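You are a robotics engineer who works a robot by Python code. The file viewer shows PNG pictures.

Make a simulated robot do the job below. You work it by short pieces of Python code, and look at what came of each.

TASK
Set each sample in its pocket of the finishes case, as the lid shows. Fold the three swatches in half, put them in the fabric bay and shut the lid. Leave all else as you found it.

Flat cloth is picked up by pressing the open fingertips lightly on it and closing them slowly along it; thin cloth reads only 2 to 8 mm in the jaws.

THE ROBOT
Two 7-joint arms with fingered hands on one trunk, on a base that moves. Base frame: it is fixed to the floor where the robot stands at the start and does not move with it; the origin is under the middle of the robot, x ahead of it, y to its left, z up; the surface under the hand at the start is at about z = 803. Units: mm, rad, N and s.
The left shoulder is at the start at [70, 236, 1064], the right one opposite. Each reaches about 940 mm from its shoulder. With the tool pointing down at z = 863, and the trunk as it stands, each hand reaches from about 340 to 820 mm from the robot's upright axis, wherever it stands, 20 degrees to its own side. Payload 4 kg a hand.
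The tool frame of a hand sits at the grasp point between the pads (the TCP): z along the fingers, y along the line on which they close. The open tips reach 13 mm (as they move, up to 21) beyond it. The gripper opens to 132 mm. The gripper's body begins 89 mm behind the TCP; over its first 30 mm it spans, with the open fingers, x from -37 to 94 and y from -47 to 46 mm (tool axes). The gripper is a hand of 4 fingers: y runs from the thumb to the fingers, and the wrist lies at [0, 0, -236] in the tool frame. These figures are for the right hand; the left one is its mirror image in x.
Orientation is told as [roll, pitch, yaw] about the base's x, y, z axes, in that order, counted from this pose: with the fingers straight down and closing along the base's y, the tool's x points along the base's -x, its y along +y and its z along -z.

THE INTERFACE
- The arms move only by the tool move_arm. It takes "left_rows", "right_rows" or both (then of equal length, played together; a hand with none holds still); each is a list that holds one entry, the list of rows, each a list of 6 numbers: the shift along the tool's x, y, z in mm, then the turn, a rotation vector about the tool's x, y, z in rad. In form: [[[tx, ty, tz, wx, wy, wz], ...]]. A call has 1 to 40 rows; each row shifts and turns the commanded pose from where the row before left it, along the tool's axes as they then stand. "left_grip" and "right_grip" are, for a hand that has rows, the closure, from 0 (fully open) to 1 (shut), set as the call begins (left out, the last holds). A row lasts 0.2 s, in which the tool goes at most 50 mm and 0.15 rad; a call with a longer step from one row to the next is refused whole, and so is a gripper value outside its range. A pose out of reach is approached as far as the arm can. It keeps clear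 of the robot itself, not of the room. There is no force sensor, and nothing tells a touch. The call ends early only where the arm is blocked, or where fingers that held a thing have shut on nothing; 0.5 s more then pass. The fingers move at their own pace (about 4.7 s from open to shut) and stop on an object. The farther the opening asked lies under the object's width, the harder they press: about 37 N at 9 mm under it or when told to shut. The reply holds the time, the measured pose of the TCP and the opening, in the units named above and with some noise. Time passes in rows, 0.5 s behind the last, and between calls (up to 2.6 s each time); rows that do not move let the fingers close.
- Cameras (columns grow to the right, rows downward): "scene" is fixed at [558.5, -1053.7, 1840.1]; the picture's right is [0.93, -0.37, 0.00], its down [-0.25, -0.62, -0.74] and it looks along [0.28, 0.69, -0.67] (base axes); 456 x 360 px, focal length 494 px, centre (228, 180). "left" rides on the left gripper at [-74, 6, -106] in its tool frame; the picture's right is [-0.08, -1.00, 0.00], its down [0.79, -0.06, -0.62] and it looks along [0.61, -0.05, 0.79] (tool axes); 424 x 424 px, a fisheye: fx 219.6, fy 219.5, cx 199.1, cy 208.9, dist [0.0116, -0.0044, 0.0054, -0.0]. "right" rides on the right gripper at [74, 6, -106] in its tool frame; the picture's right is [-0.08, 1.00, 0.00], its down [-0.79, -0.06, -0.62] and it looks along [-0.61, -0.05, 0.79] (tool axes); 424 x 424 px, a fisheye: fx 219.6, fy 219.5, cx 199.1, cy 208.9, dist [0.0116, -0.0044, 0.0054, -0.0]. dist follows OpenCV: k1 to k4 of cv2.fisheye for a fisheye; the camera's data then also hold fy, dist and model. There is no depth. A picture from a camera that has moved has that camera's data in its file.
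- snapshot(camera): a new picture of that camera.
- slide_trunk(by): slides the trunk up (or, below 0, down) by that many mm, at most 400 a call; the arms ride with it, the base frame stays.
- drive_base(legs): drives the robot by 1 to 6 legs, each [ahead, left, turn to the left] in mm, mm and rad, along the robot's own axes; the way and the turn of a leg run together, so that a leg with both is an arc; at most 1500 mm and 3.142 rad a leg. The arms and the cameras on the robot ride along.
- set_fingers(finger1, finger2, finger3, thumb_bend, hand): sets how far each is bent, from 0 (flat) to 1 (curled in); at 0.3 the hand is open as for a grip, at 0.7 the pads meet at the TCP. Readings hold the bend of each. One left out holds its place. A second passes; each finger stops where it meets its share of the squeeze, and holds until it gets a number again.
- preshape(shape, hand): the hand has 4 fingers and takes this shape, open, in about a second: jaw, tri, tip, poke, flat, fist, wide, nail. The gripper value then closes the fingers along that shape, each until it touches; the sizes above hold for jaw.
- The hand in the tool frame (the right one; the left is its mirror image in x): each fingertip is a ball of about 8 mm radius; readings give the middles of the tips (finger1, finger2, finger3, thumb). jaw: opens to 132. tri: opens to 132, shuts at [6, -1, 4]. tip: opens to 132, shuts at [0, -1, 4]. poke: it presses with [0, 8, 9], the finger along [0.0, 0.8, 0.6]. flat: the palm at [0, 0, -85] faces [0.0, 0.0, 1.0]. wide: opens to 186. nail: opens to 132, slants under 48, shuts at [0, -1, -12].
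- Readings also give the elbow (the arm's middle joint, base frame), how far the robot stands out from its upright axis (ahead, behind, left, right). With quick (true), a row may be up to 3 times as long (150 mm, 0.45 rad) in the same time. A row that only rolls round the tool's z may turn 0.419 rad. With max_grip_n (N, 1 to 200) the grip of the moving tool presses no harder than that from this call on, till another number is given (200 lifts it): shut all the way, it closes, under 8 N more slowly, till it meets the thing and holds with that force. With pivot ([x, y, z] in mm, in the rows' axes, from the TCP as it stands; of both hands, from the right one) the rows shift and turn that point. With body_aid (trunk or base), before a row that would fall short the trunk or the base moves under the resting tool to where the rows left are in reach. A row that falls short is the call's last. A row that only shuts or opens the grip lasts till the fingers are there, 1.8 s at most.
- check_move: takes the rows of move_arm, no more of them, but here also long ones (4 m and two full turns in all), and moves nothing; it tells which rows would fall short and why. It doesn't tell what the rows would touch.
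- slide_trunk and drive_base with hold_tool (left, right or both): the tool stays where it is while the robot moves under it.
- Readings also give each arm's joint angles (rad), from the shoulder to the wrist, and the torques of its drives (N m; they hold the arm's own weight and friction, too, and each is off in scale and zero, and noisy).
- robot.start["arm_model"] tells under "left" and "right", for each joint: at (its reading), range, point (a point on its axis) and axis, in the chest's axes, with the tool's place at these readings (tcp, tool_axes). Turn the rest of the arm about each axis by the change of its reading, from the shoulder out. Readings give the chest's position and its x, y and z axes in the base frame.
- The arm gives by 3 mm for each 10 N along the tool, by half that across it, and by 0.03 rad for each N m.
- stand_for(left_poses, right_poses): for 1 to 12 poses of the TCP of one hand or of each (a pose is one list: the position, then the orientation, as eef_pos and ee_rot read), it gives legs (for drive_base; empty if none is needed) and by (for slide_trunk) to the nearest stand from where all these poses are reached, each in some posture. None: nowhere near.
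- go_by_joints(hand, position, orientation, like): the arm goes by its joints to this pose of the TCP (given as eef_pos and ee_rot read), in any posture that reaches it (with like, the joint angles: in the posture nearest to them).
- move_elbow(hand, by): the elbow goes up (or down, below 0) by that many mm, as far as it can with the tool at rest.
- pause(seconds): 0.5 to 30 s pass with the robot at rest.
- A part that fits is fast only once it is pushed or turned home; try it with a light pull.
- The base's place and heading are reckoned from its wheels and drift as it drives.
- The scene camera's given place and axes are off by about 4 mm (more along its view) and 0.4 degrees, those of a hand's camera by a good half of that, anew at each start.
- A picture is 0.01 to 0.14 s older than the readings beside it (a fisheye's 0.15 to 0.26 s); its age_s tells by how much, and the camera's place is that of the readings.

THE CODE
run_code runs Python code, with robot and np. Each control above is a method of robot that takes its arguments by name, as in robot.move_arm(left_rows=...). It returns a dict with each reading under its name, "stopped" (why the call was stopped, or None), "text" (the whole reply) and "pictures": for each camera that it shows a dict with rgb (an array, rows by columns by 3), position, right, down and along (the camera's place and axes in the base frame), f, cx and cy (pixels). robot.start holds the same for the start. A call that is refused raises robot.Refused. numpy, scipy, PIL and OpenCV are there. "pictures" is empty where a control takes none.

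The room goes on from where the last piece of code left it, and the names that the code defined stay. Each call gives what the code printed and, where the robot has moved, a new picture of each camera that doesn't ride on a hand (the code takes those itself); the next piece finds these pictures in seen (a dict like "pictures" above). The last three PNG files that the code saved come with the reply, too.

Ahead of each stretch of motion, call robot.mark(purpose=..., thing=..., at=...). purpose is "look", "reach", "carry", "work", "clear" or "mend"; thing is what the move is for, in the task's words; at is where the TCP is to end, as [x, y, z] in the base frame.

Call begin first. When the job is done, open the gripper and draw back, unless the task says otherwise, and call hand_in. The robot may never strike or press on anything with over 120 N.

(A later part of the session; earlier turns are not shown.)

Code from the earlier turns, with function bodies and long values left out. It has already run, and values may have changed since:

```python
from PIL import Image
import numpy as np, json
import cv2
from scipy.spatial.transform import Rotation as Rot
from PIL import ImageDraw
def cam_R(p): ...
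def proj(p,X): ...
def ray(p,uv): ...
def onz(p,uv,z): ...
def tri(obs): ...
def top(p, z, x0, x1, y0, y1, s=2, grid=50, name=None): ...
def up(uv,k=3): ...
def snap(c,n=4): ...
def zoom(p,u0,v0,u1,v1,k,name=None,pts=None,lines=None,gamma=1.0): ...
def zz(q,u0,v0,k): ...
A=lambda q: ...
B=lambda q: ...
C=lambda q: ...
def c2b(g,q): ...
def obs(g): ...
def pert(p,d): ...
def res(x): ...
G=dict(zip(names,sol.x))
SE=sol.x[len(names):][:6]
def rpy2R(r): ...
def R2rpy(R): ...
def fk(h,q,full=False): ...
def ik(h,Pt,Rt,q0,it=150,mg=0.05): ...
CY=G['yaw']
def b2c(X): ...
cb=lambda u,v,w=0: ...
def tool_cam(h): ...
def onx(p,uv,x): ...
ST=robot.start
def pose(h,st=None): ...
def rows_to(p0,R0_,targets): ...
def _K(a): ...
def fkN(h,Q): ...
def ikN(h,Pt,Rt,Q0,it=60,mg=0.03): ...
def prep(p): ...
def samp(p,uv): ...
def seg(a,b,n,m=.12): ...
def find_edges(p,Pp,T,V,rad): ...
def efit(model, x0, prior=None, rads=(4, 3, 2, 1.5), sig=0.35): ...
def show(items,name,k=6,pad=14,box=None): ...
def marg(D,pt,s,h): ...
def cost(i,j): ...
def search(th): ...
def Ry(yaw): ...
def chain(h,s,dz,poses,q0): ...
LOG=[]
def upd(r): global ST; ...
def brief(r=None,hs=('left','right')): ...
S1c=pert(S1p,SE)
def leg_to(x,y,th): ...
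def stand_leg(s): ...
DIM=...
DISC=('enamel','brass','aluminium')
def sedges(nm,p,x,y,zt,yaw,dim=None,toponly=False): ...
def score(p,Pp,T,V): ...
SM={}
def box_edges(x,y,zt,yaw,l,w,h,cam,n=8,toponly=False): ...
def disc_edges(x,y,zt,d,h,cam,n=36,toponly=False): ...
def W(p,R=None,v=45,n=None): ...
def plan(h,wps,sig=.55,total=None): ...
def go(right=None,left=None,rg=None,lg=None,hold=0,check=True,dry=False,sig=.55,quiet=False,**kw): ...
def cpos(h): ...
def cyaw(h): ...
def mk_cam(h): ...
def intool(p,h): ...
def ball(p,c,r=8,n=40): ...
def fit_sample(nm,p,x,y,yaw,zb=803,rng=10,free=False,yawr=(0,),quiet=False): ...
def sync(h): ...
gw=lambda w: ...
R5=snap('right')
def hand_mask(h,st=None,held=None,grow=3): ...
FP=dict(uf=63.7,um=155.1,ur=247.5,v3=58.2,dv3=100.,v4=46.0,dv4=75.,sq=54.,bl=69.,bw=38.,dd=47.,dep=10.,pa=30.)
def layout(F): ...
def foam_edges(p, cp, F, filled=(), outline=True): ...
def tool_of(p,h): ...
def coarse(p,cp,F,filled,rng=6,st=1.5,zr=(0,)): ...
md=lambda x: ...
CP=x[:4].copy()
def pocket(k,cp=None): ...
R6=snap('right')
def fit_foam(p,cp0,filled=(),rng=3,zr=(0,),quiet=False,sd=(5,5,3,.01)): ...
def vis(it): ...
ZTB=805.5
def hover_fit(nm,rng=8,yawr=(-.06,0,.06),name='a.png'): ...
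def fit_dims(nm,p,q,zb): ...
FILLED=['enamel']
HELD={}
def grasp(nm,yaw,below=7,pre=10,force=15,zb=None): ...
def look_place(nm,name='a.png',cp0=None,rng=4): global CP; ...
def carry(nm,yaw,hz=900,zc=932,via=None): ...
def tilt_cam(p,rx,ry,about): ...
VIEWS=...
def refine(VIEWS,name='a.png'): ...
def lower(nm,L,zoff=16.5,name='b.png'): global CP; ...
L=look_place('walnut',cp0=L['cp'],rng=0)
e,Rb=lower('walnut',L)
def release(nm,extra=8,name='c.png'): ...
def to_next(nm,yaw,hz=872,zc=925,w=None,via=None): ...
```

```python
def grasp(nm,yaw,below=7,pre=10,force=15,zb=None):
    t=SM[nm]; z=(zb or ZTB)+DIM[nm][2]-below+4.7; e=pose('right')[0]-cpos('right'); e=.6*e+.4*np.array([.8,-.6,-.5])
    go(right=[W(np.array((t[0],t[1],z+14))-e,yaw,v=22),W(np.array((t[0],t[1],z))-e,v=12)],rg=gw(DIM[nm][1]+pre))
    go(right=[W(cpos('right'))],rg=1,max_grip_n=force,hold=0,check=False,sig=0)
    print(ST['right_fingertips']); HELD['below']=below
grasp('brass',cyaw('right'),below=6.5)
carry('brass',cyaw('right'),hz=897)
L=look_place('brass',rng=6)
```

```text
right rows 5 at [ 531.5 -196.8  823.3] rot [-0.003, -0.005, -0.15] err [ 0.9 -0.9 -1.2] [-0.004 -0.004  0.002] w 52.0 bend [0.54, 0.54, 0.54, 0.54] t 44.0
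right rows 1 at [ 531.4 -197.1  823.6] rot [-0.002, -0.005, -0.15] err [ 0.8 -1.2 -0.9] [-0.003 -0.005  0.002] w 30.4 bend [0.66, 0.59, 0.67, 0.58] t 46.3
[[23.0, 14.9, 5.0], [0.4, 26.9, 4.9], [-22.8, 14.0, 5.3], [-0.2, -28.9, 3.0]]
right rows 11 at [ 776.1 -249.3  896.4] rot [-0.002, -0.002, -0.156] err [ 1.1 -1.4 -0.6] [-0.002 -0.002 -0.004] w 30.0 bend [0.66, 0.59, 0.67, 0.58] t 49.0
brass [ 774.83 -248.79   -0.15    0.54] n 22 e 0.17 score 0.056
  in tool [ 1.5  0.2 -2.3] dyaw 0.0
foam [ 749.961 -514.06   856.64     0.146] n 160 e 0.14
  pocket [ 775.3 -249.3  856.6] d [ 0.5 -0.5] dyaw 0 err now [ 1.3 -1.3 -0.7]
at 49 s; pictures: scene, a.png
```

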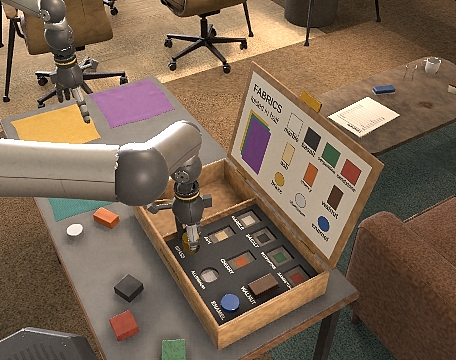

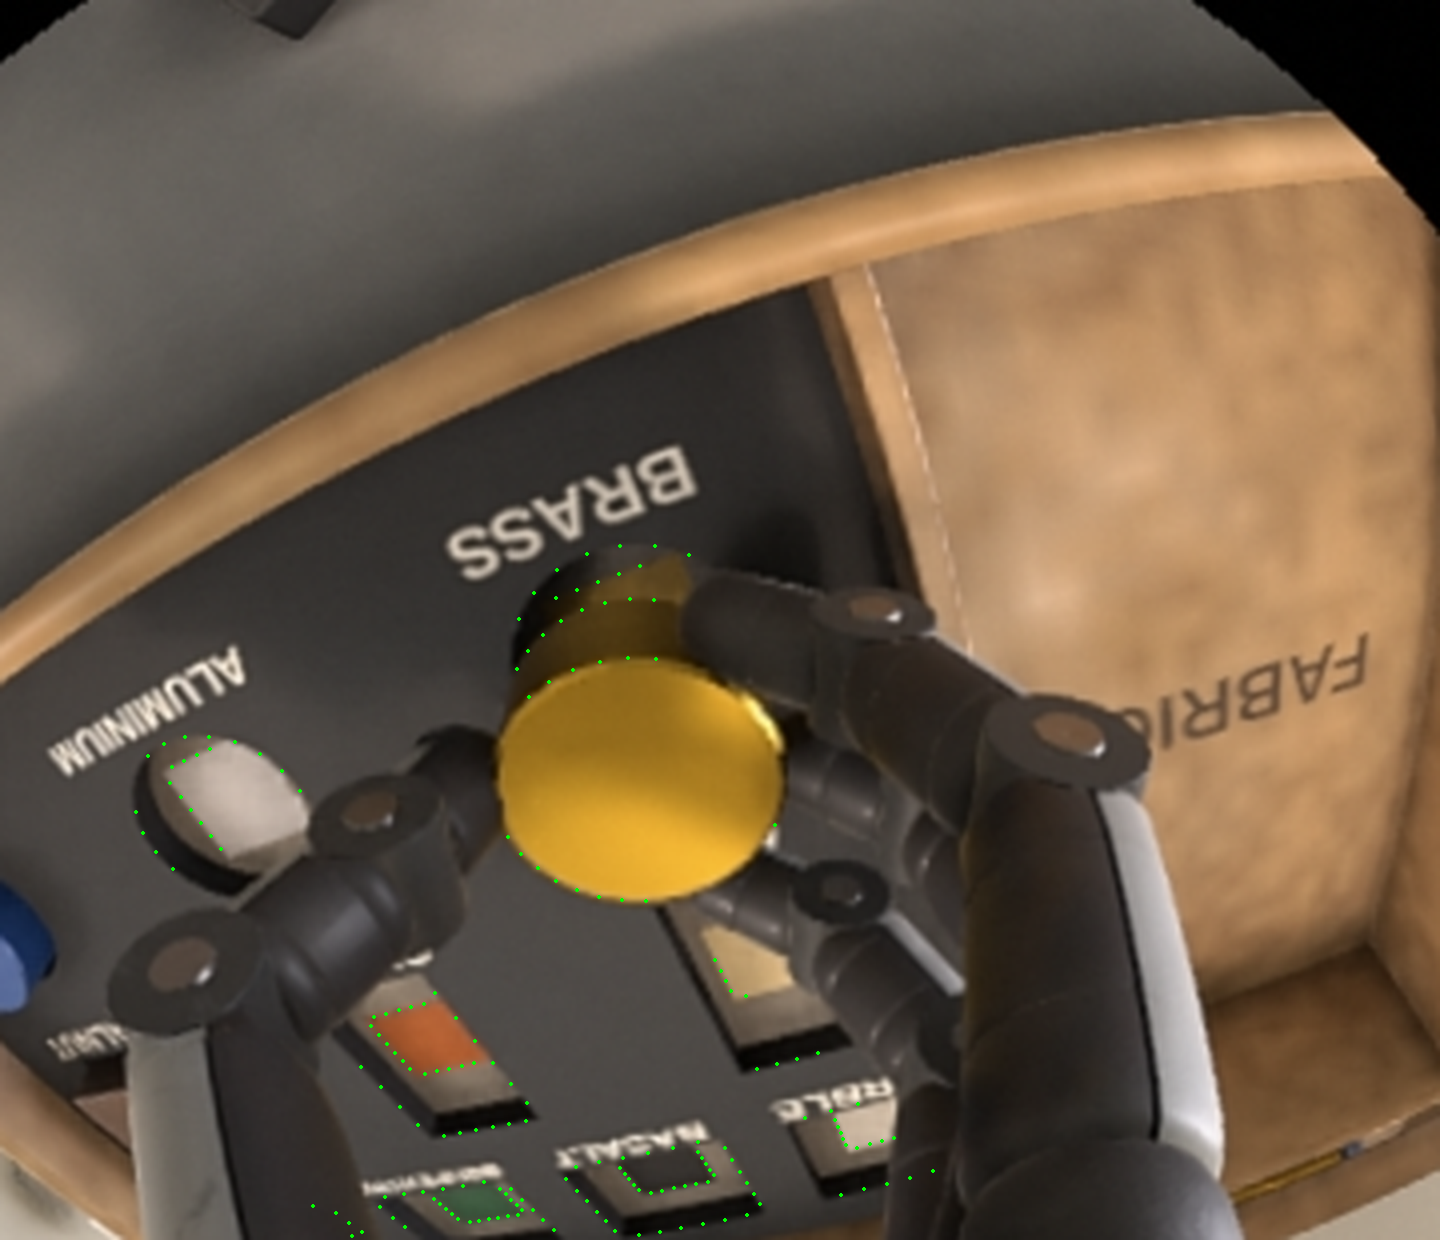

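```python
L['d']=L['d']-0.4*np.array([np.cos(-.15),np.sin(-.15)])
e,Rb=lower('brass',L,zoff=16.5)
if e<1.2:
    release('brass')
    SM['aluminium']=np.array([503,-45,0.])
    to_next('aluminium',cyaw('right')+.3,w=58)
    Rq,q=hover_fit('aluminium')
```

```text
right rows 4 at [ 776.7 -249.6  873.9] rot [0.0, 0.0, -0.154] err [ 1.3 -0.9  0.8] [ 0.     0.    -0.002] w 30.0 bend [0.66, 0.59, 0.67, 0.58] t 50.2
  off target [0.4 0.5] z 874.0 cmd 873.1 rim at 874.3
released 61.2 [[22.6, 36.0, 4.2], [-0.4, 46.8, 5.2], [-23.7, 38.6, 4.7], [0.3, -37.4, 3.8]]
right rows 12 at [504.3 -45.3 870.4] rot [-0.002, -0.003, 0.141] err [ 1.3 -0.3 -1.6] [-0.002 -0.003 -0.007] w 57.4 bend [0.52, 0.52, 0.53, 0.53] t 55.2
aluminium [502.33 -42.84   0.     0.56] n 38 e 0.16 score 0.102
aluminium [502.62 -42.8    0.     0.01] n 38 e 0.13 score 0.103
at 55 s; pictures: scene, b.png, c.png, a.png
```

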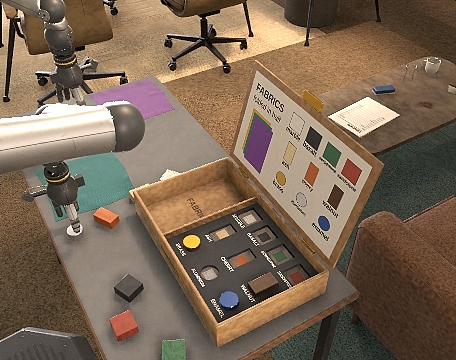

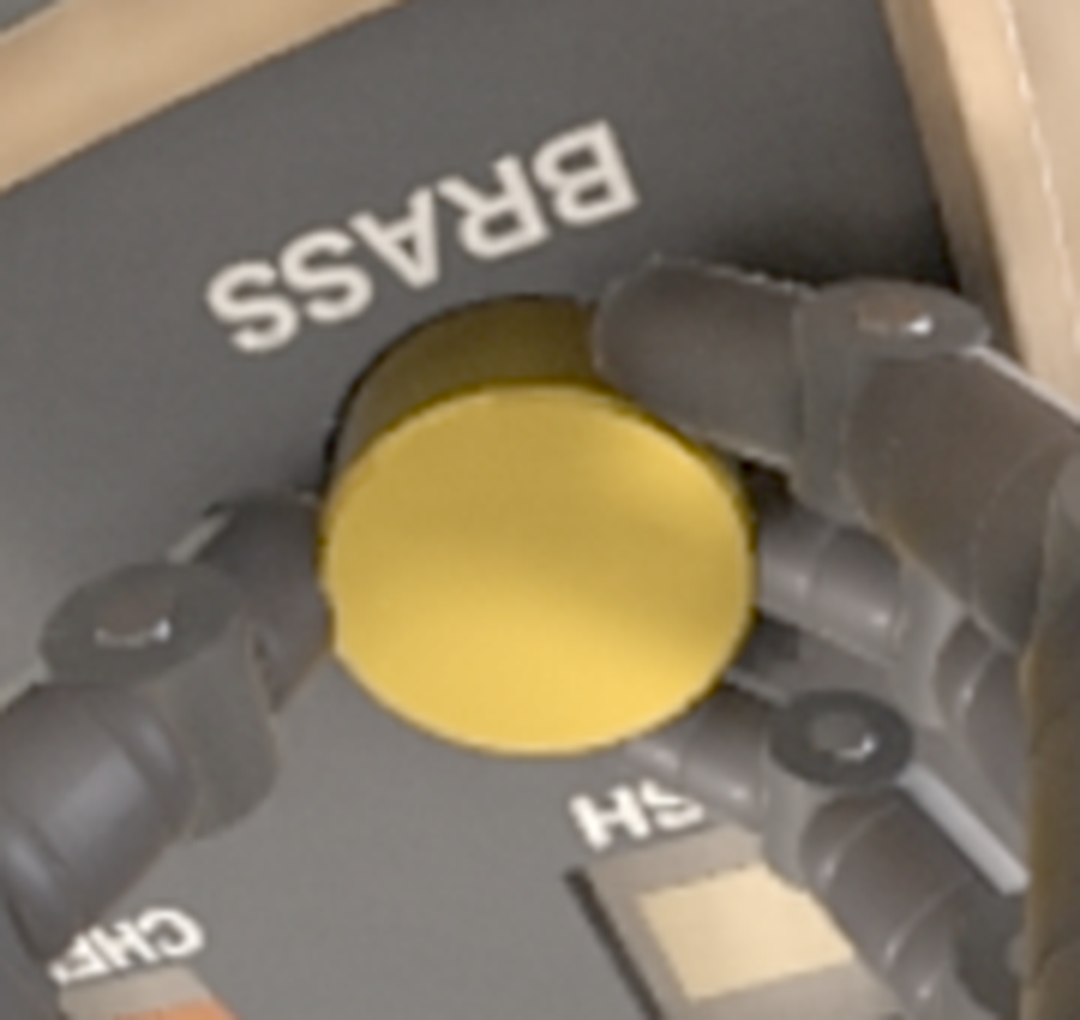

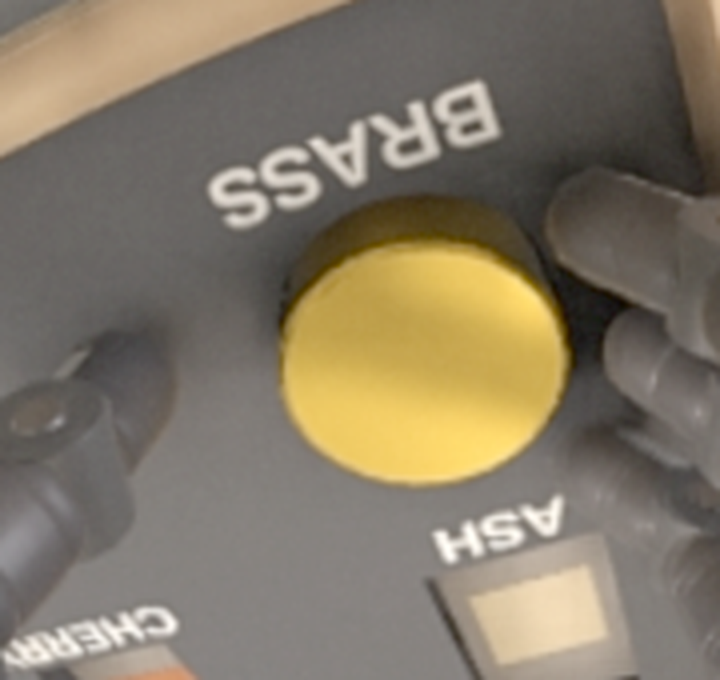

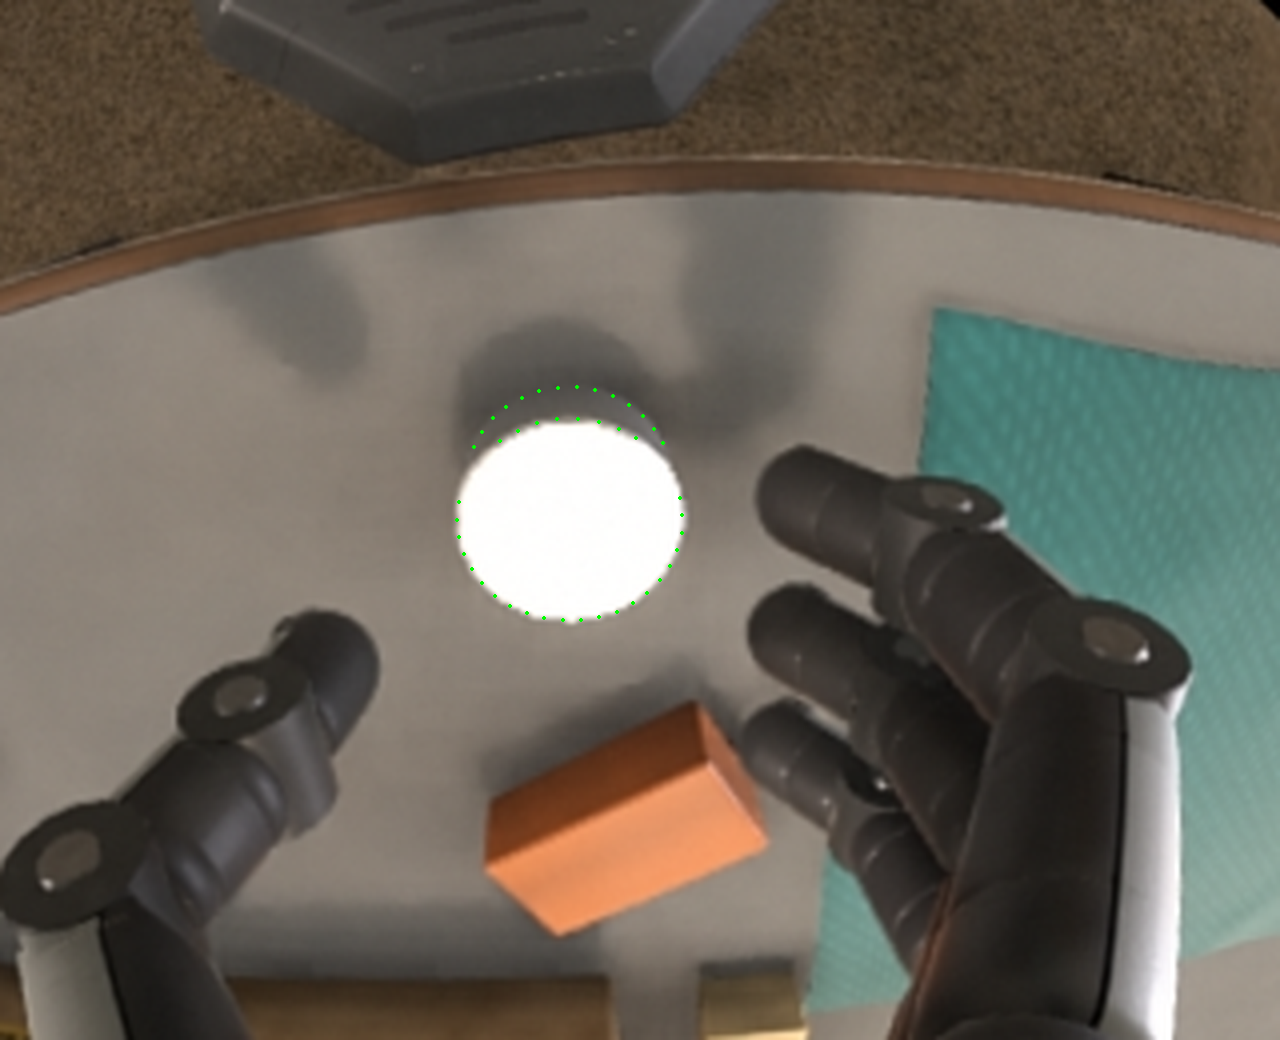

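```python
for Lg in LOG[-3:]: print(Lg['time_s'],Lg['right_eef_pos'],Lg['right_ee_rot'],Lg['right_width'],Lg['right_bend'],Lg['right_joint torques'])
S2=snap('scene',6); S2c=pert(S2,SE)
CPS=np.array([G['x'],G['y'],856.9,CY])
a,_=fit_foam(S1c,CPS,(),rng=3,sd=(5,5,.1,.02)); b,it=fit_foam(S2c,CPS,FILLED,rng=9,sd=(5,5,.1,.02))
im=np.concatenate([np.array(zoom(p,120,140,360,360,3)) for p in (S1c,S2c)],1); Image.fromarray(im).save('a.png')
```

```text
50.2 [776.7, -249.6, 873.9] [0.0, 0.0, -0.154] 30.0 [0.66, 0.59, 0.67, 0.58] [20.81, 1.65, 7.88, -0.35, 0.06, -0.3, -0.04]
51.9 [777.5, -255.5, 874.2] [0.005, -0.002, -0.155] 61.2 [0.53, 0.47, 0.51, 0.53] [18.13, -3.17, 9.29, 2.25, 1.63, 1.05, 0.01]
55.2 [504.3, -45.3, 870.4] [-0.002, -0.003, 0.141] 57.4 [0.52, 0.52, 0.53, 0.53] [17.24, -0.39, 7.93, 1.95, 0.04, -0.06, -0.09]
foam [ 746.54  -512.094  856.926    0.144] n 365 e 0.16
foam [ 747.186 -502.535  856.895    0.125] n 265 e 0.36
at 55 s; pictures: a.png
```

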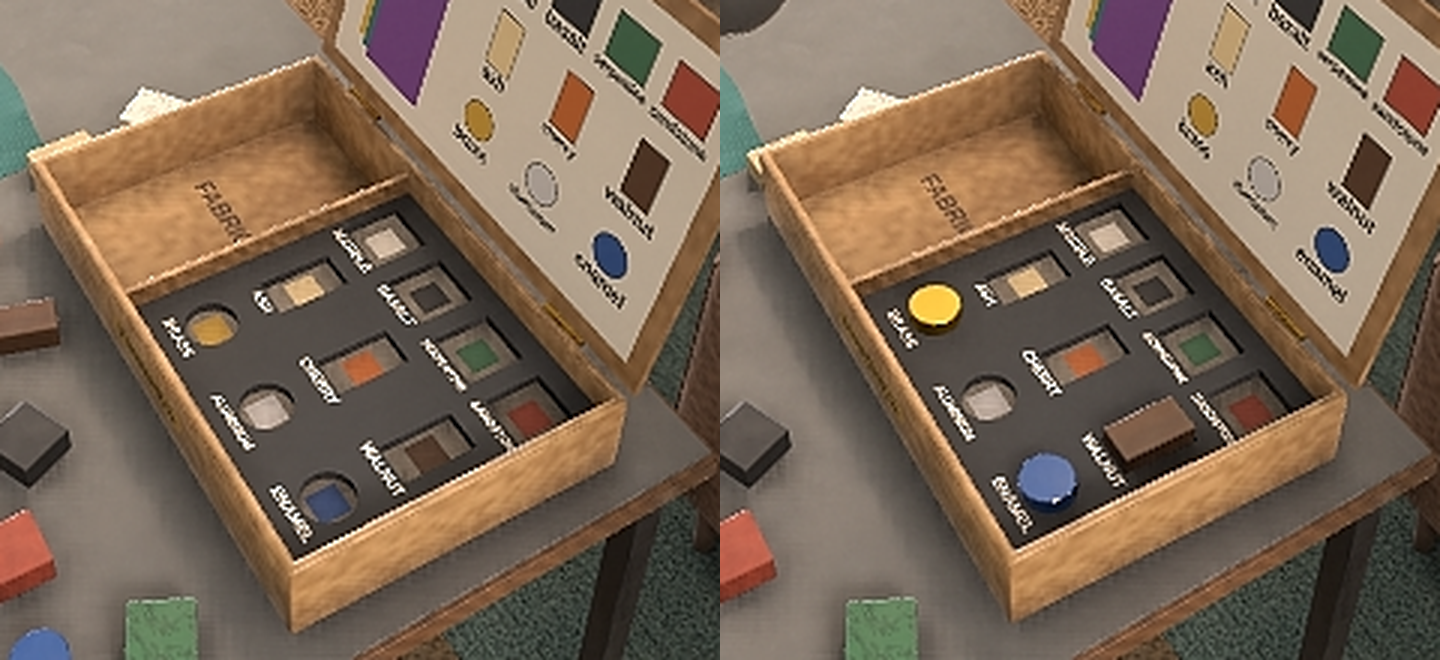

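```python
def side(p,h,x0,name=None,s=6,yr=(-85,85),zr=(-75,25)):
    q=intool(p,h); ys=yr[0]+(np.arange(int((yr[1]-yr[0])*s))+.5)/s; zs=zr[0]+(np.arange(int((zr[1]-zr[0])*s))+.5)/s
    Y,Z=np.meshgrid(ys,zs); uv=proj(q,np.stack([np.full_like(Y,x0),Y,Z],-1)).astype(np.float32)
    im=Image.fromarray(cv2.remap((255*(p['rgb']/255.)**.6).astype(np.uint8),uv[...,0],uv[...,1],cv2.INTER_CUBIC)); d=ImageDraw.Draw(im,'RGBA')
    for y in range(-80,81,10): d.line([((y-yr[0])*s,0),((y-yr[0])*s,im.height)],fill=(0,255,255,90)); d.text(((y-yr[0])*s+2,2),str(y),fill=(255,255,0,255))
    for z in range(-70,21,10): d.line([(0,(z-zr[0])*s),(im.width,(z-zr[0])*s)],fill=(0,255,255,90)); d.text((2,(z-zr[0])*s),str(z),fill=(255,255,0,255))
    if name: im.save(name)
    return im
a=side(Rq,'right',0,s=8,yr=(-85,0)); b=side(Rq,'right',23,s=8,yr=(0,85))
Image.fromarray(np.concatenate([np.array(a),np.array(b)],1)).save('a.png')
# walls: rear wall seen from the walnut hover
pw=VIEWS[2][0]; cpw=np.array([749.99,-512.7,859.37,.148])
def cframe(cp,q):
    q=np.asarray(q,float); c,s=np.cos(cp[3]),np.sin(cp[3]); return np.stack([cp[0]+c*q[...,0]-s*q[...,1],cp[1]+s*q[...,0]+c*q[...,1],cp[2]+q[...,2]],-1)
def inv_c(cp,X):
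    d=np.asarray(X,float)-cp[:3]; c,s=np.cos(cp[3]),np.sin(cp[3]); return np.stack([c*d[...,0]+s*d[...,1],-s*d[...,0]+c*d[...,1],d[...,2]],-1)
def onu(p,cp,uv,u):
    o=inv_c(cp,p['position']); d=inv_c(cp,p['position']+ray(p,uv))-o; return o+d*(u-o[0])/d[0]
for q in ((535,1115),(900,1093),(300,100),(400,640)): print('foam edge',np.round(inv_c(cpw,onz(pw,zz(q,40,0,4),cpw[2])),1))
zoom(pw,140,255,400,325,5,'b.png',gamma=.7,lines=[cframe(cpw,[(296,8,0),(296,308,0)]),cframe(cpw,[(296,8,31),(296,308,31)]),cframe(cpw,[(100,8,0),(296,8,0),(296,8,31),(100,8,31)])])
```

```text
foam edge [295.2   9.9   0. ]
foam edge [296.  118.3   0. ]
foam edge [44.6  9.8  0. ]
foam edge [143.1   9.1   0. ]
at 55 s; pictures: a.png, b.png
```

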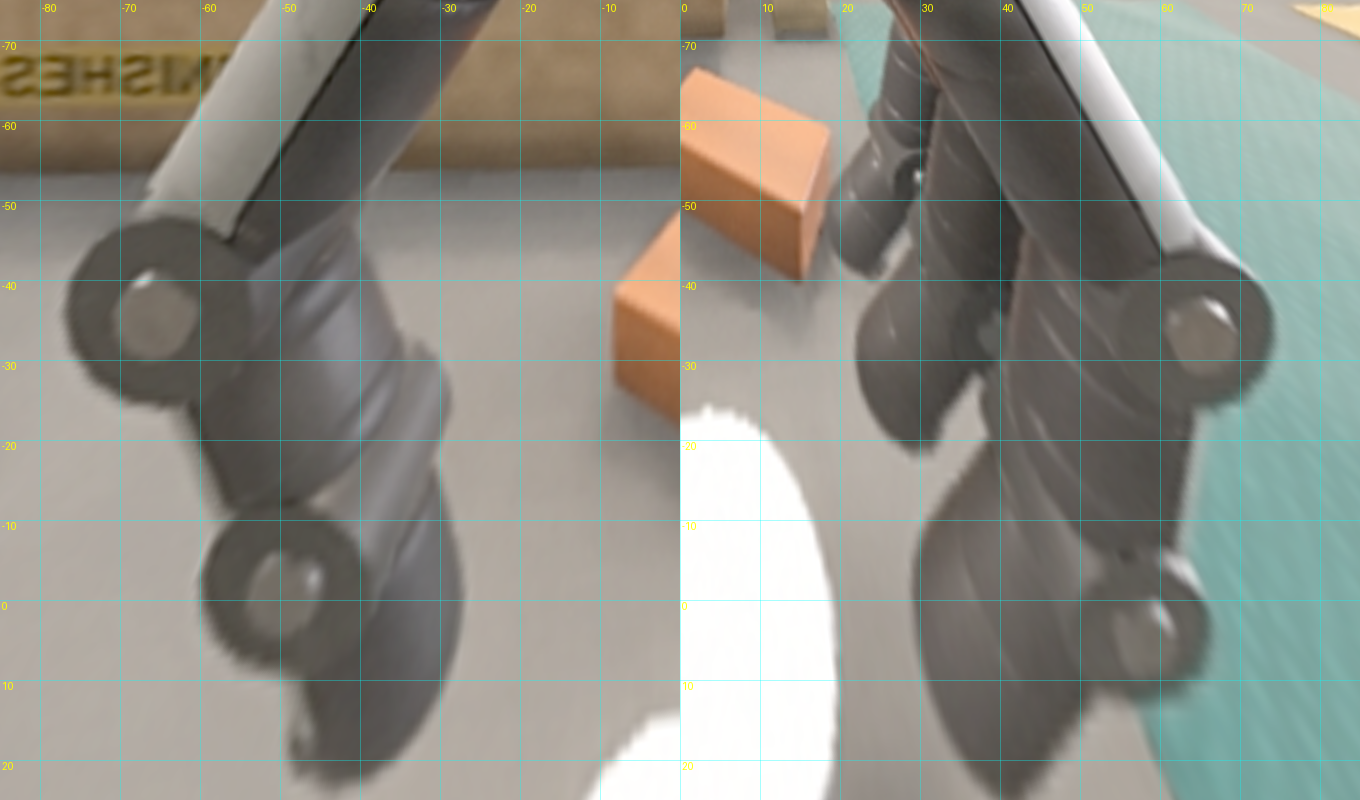

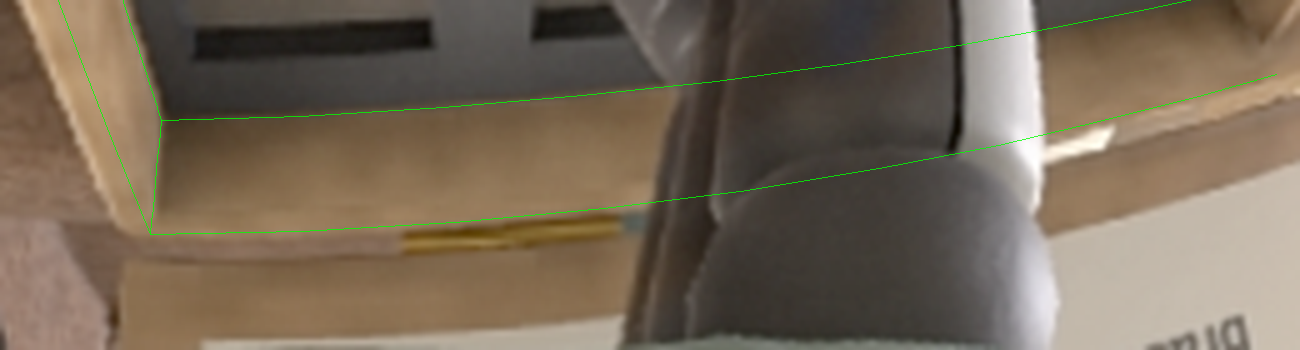

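```python
S2c['mask']=np.zeros((424,456),bool)
best=None
for yw in (.11,.12,.13,.14):
    c0=np.array([747,-503,856.9,yw]); c0[:2]+=pocket('cherry',b)[:2]-pocket('cherry',c0)[:2]
    S2c.pop('mask',None); bb,it=fit_foam(S2c,c0,FILLED,rng=3,sd=(5,5,.1,.03)); sc_=score(*it[0]); print(round(sc_,4))
    if best is None or sc_>best[0]: best=(sc_,bb)
b=best[1]
CP=CP+(b-a)*[1,1,0,1]; print(CP)
grasp('aluminium',cyaw('right'),below=6.5)
carry('aluminium',cyaw('right'),hz=897)
L=look_place('aluminium',rng=6)
```

```text
Traceback (most recent call last):
  File "code41", line 5, in <module>
    c0=np.array([747,-503,856.9,yw]); c0[:2]+=pocket('cherry',b)[:2]-pocket('cherry',c0)[:2]
                                              ~~~~~~^^^^^^^^^^^^
  File "code27", line 5, in pocket
    cp=CP if cp is None else cp; u,v=layout(FP)[k]; c,s=np.cos(cp[3]),np.sin(cp[3]); return np.array([cp[0]+c*u-s*v,cp[1]+s*u+c*v,cp[2]])
                                                               ~~^^^
TypeError: 'Image' object is not subscriptable
at 55 s; pictures: none, as the robot has not moved
```

```python
S2c.pop('mask',None)
cpA=np.array([746.54,-512.094,856.926,.144]); cpB=np.array([747.186,-502.535,856.9,.125])
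best=None
for yw in (.11,.12,.13,.14):
    c0=np.array([747,-503,856.9,yw]); c0[:2]+=pocket('cherry',cpB)[:2]-pocket('cherry',c0)[:2]
    bb,it=fit_foam(S2c,c0,FILLED,rng=3,sd=(5,5,.1,.03)); sc_=score(*it[0]); print(round(sc_,4))
    if best is None or sc_>best[0]: best=(sc_,bb)
CP=CP+(best[1]-cpA)*[1,1,0,1]; print(CP)
grasp('aluminium',cyaw('right'),below=6.5)
carry('aluminium',cyaw('right'),hz=897)
L=look_place('aluminium',rng=6)
```

```text
foam [ 747.188 -502.477  856.894    0.125] n 265 e 0.39
0.1069
foam [ 747.135 -502.477  856.894    0.125] n 264 e 0.37
0.107
foam [ 747.541 -502.666  856.897    0.126] n 260 e 0.31
0.1064
foam [ 746.725 -502.171  856.893    0.123] n 264 e 0.38
0.1072
[ 750.14593374 -504.13719937  856.64005583    0.12537667]
right rows 4 at [503.5 -41.9 823.6] rot [-0.002, -0.003, 0.141] err [ 2.   0.5 -1.3] [-0.002 -0.003 -0.007] w 52.8 bend [0.54, 0.54, 0.54, 0.54] t 56.5
right rows 1 at [503.5 -42.2 823.6] rot [0.0, -0.003, 0.141] err [ 2.   0.2 -1.3] [ 0.    -0.003 -0.007] w 30.4 bend [0.66, 0.6, 0.68, 0.57] t 58.9
[[23.1, 13.5, 5.0], [0.2, 24.9, 4.7], [-23.2, 12.7, 5.1], [1.2, -30.5, 3.2]]
right rows 15 at [ 794.7 -340.9  896.3] rot [0.002, -0.005, 0.143] err [ 1.1 -1.7 -0.7] [ 0.003 -0.005 -0.005] w 29.2 bend [0.67, 0.6, 0.68, 0.58] t 62.8
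aluminium [ 793.48 -342.17    0.14    1.04] n 22 e 0.13 score 0.059
  in tool [ 1.7 -1.2 -2.8] dyaw 0.0
foam [ 750.026 -506.037  857.726    0.126] n 123 e 0.14
  pocket [ 793.3 -341.1  857.7] d [-0.2  1.1] dyaw 0 err now [ 1.5 -1.5 -0.8]
at 63 s; pictures: scene, a.png
```

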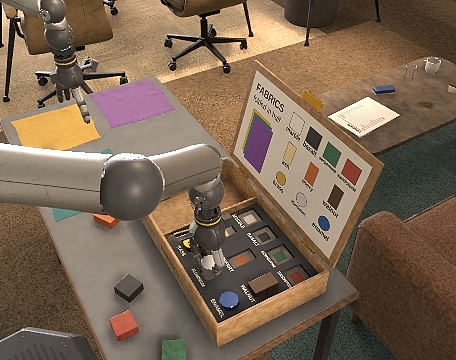

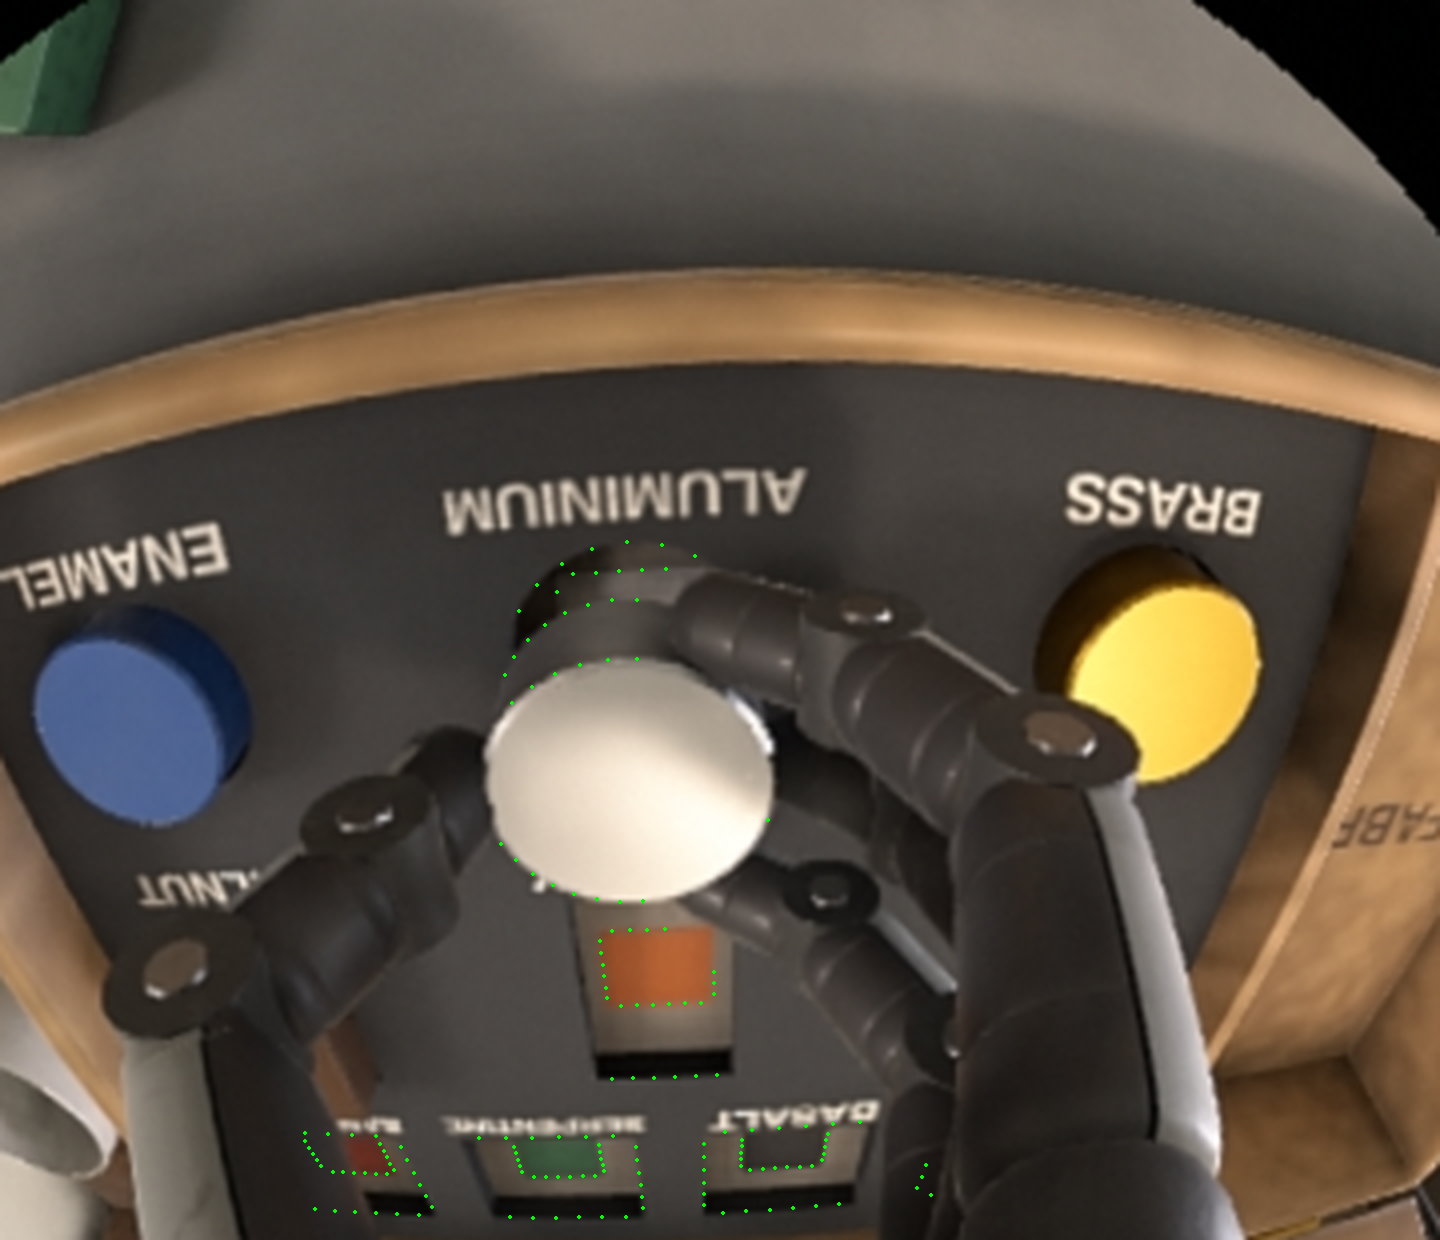

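```python
L['d']=L['d']-0.4*np.array([np.cos(.14),np.sin(.14)])
e,Rb=lower('aluminium',L,zoff=16.5)
def release(nm,df=.03,dt=.025,name='c.png'):
    p=cpos('right'); robot.mark(purpose='clear',thing=nm+' sample',at=[float(v) for v in p]); b=ST['right_bend']; o=.02 if nm in DISC else 0
    upd(robot.set_fingers(finger1=b[0]-df-o,finger2=b[1]-df,finger3=b[2]-df-o,thumb_bend=b[3]-dt,hand='right')); FILLED.append(nm)
    print('released',ST['right_width'],ST['right_bend'],ST['right_fingertips'],'hand moved',np.round(pose('right')[0]-p,1))
    if name: zoom(snap('right',2),110,100,290,270,4,name,gamma=.55)
if e<1.2: release('aluminium')
```

```text
right rows 4 at [ 793.9 -339.9  874.6] rot [0.0, 0.0, 0.143] err [ 0.5 -1.3  0.4] [ 0.     0.    -0.005] w 29.2 bend [0.67, 0.6, 0.68, 0.58] t 63.9
  off target [-0.5  0. ] z 874.4 cmd 874.2 rim at 874.9
released 43.8 [0.63, 0.56, 0.64, 0.55] [[22.3, 19.7, 5.1], [0.3, 31.1, 6.0], [-22.5, 18.5, 4.4], [-0.1, -34.1, 3.4]] hand moved [ 1.6 -0.2  1. ]
at 65 s; pictures: scene, b.png, c.png
```

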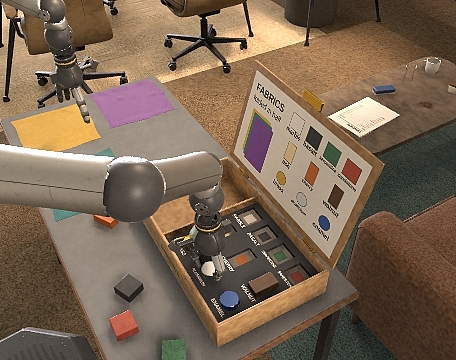

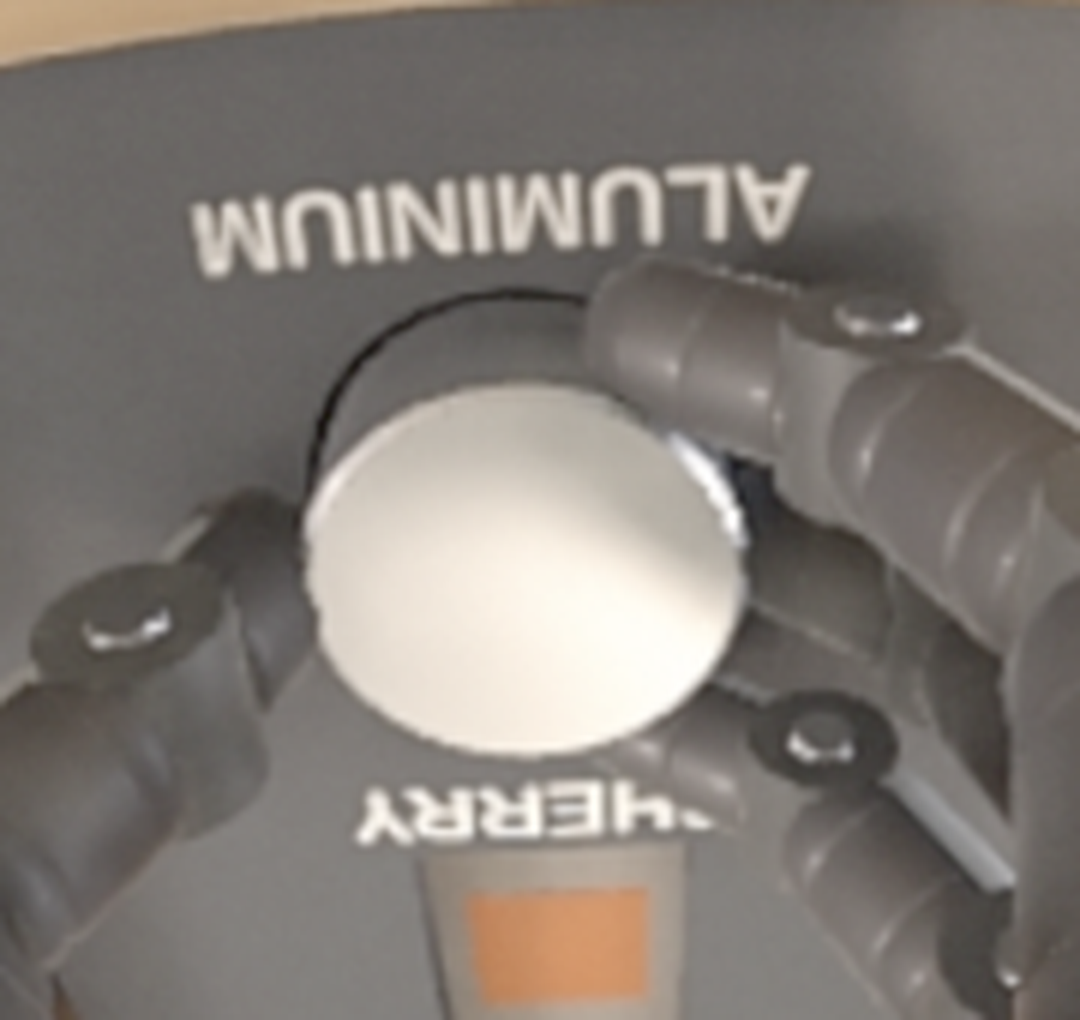

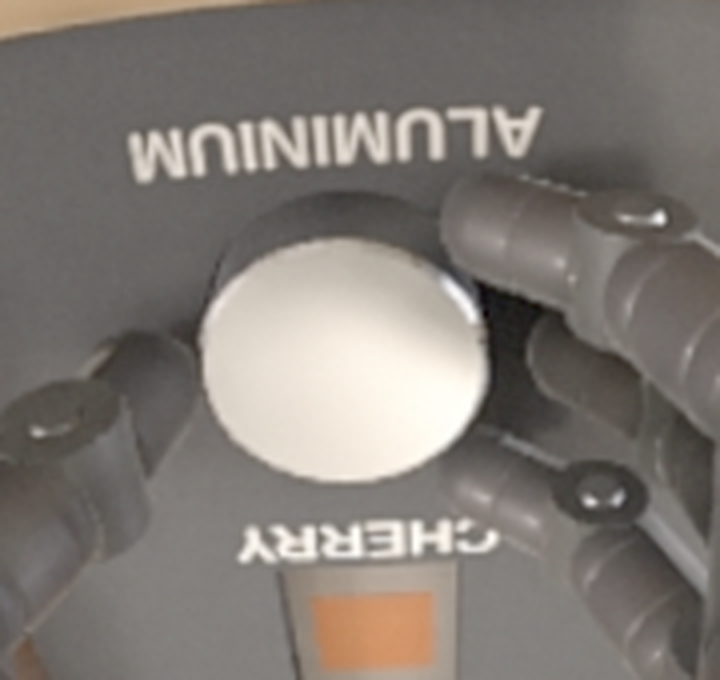

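```python
SM['cherry']=np.array([594,-25,-.93])
to_next('cherry',-.93,w=52,hz=875)
Rq,q=hover_fit('cherry',name='c.png')
if np.hypot(*(q[:2]-[594,-25]))<7:
    grasp('cherry',q[2],below=7)
    carry('cherry',CP[3],hz=902)
    L=look_place('cherry',rng=6)
```

```text
right rows 13 at [595.9 -25.7 873.9] rot [-0.004, -0.005, -0.933] err [ 1.9 -0.7 -1.1] [-0.006  0.    -0.003] w 51.6 bend [0.54, 0.55, 0.54, 0.54] t 69.0
cherry [592.97 -21.84  -0.92   0.58] n 46 e 0.22 score 0.102
cherry [593.1  -22.    -0.92   0.01] n 46 e 0.13 score 0.114
right rows 4 at [594.4 -22.  827.2] rot [-0.002, -0.002, -0.925] err [ 2.8 -0.7 -0.9] [-0.003  0.    -0.004] w 44.0 bend [0.56, 0.56, 0.57, 0.57] t 70.3
right rows 1 at [594.4 -22.1 827.4] rot [0.0, -0.002, -0.925] err [ 2.8 -0.8 -0.7] [-0.002 -0.001 -0.004] w 32.4 bend [0.6, 0.6, 0.61, 0.6] t 71.7
[[23.1, 24.3, 5.0], [0.3, 24.1, 4.9], [-22.8, 23.7, 4.9], [-0.4, -24.9, 2.5]]
right rows 15 at [ 885.7 -332.3  901.9] rot [-0.003, -0.004, 0.12] err [ 1.7 -2.7 -0.1] [-0.002 -0.004 -0.006] w 32.2 bend [0.6, 0.61, 0.61, 0.6] t 75.3
cherry [ 885.52 -332.02    0.12   -1.31] n 33 e 0.16 score 0.071
  in tool [ 0.4 -0.  -1. ] dyaw -0.006
foam [ 752.254 -505.238  858.292    0.129] n 71 e 0.11
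  pocket [ 885.6 -328.4  858.3] d [0.1 3.7] dyaw 0.013 err now [ 2.  -2.4 -0.2]
at 75 s; pictures: scene, c.png, a.png
```

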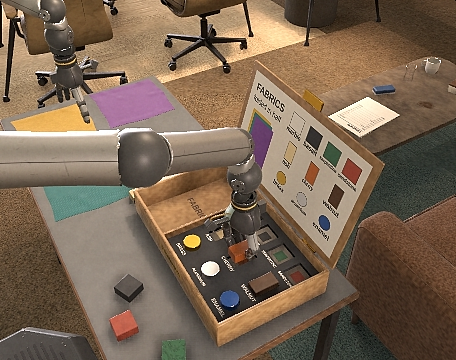

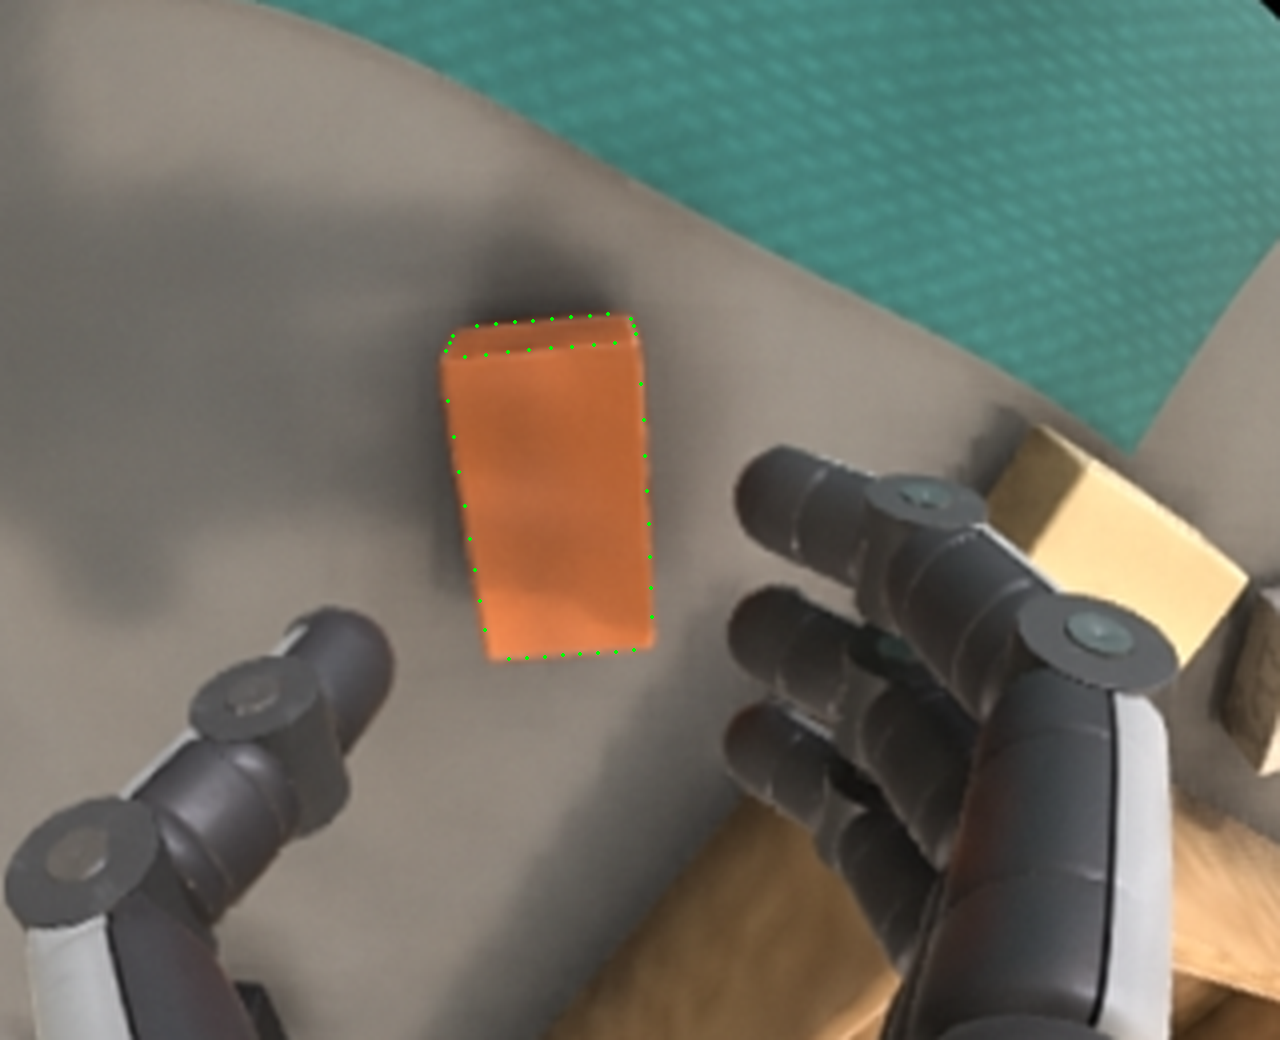

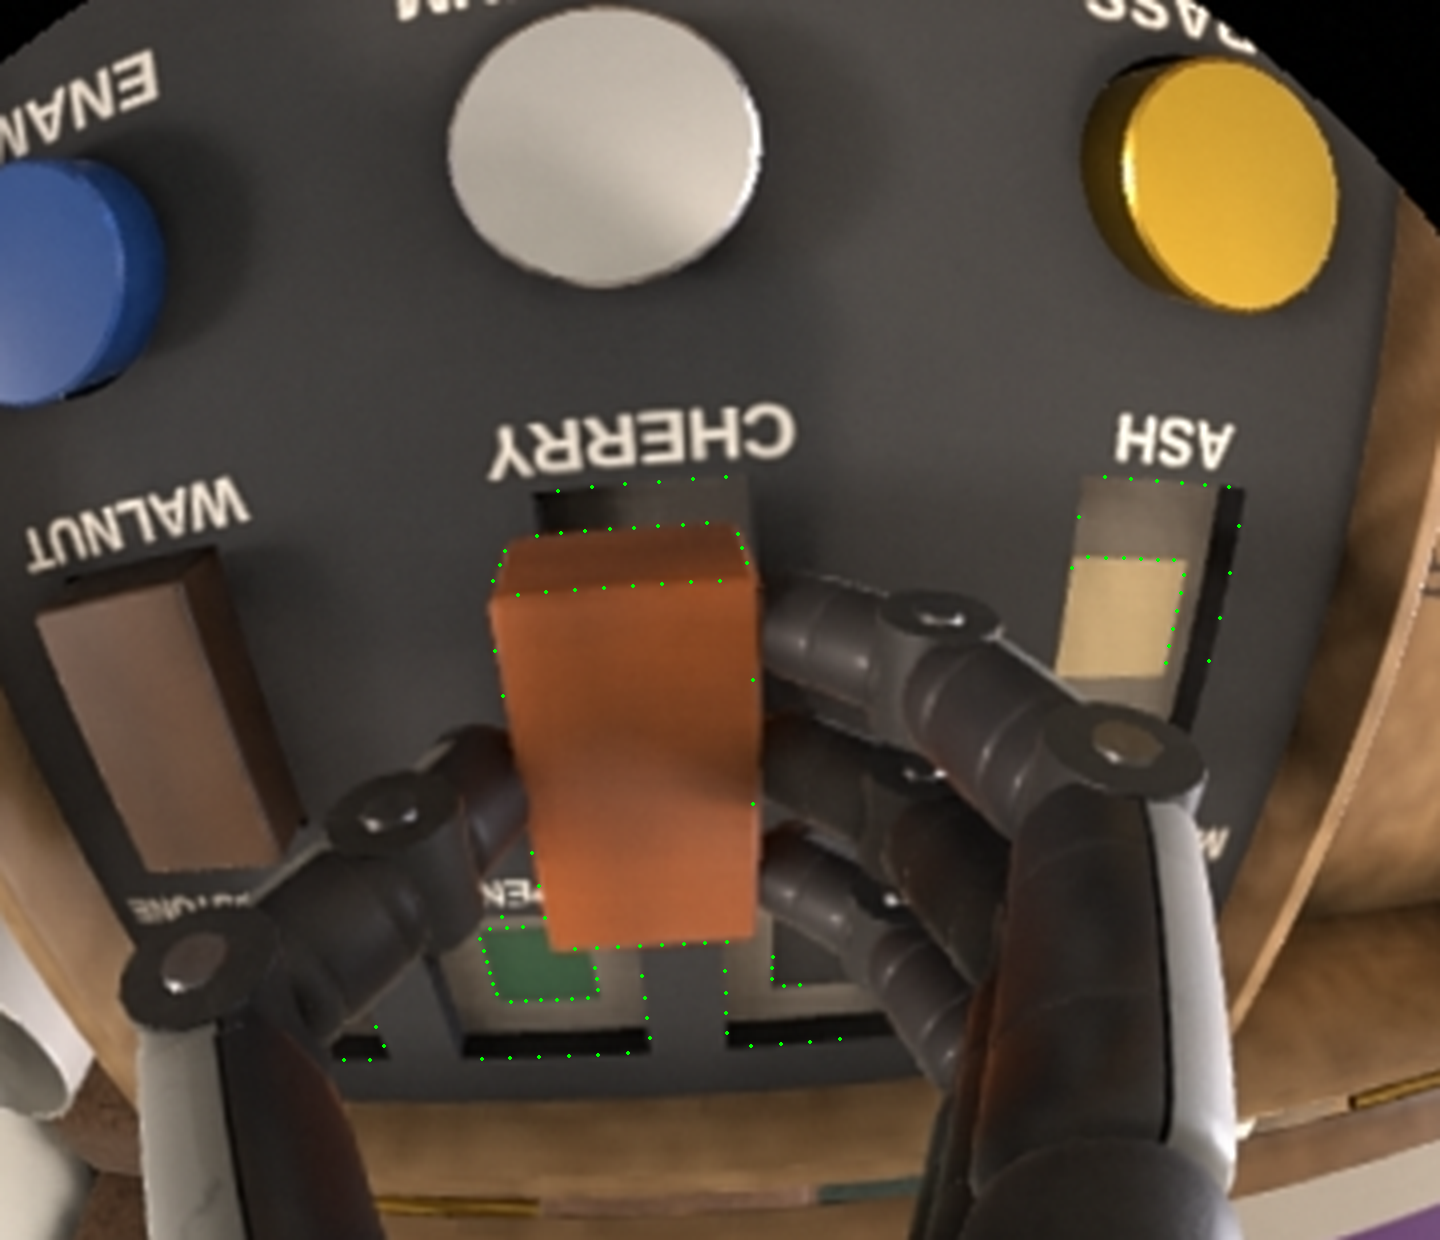

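```python
def lower(nm,L,zoff=16.5,name='b.png',bias=(0,0)):
    global CP
    CP=L['cp'].copy(); err=L['tp']-cpos('right'); eb=.88*err[:2]
    xy=L['tp'][:2]+L['d']-eb+bias; yaw=cyaw('right')+L['dy']; z=L['cp'][2]+zoff
    zr=L['cp'][2]+(L['tp'][2]-L['top'][2])+DIM[nm][2]
    go(right=[W(np.r_[xy,zr+6],yaw,v=11),W(np.r_[xy,z],v=7)],sig=.45)
    p=snap('right',3); tp=tool_of(p,'right')[0]; print('  off target',np.round(tp[:2]-L['tp'][:2]-L['d'],1),'z',round(tp[2],1),'cmd',round(z,1),'rim at',round(zr,1))
    zoom(p,110,100,290,270,6,name,gamma=.55); return tp[2]-z,p
e,Rb=lower('cherry',L)
if e<1.2: release('cherry')
```

```text
right rows 5 at [ 885.6 -328.2  875. ] rot [-0.003, 0.0, 0.138] err [ 1.2 -2.   0.2] [-0.003 -0.    -0.001] w 32.2 bend [0.61, 0.61, 0.61, 0.6] t 76.6
  off target [-0.4  0.3] z 874.9 cmd 874.8 rim at 881.3
released 50.2 [0.56, 0.58, 0.56, 0.57] [[23.1, 30.2, 6.1], [-0.4, 27.5, 4.9], [-23.2, 29.5, 5.9], [-0.1, -31.5, 3.1]] hand moved [ 2.6 -0.5  1. ]
at 78 s; pictures: scene, b.png, c.png
```

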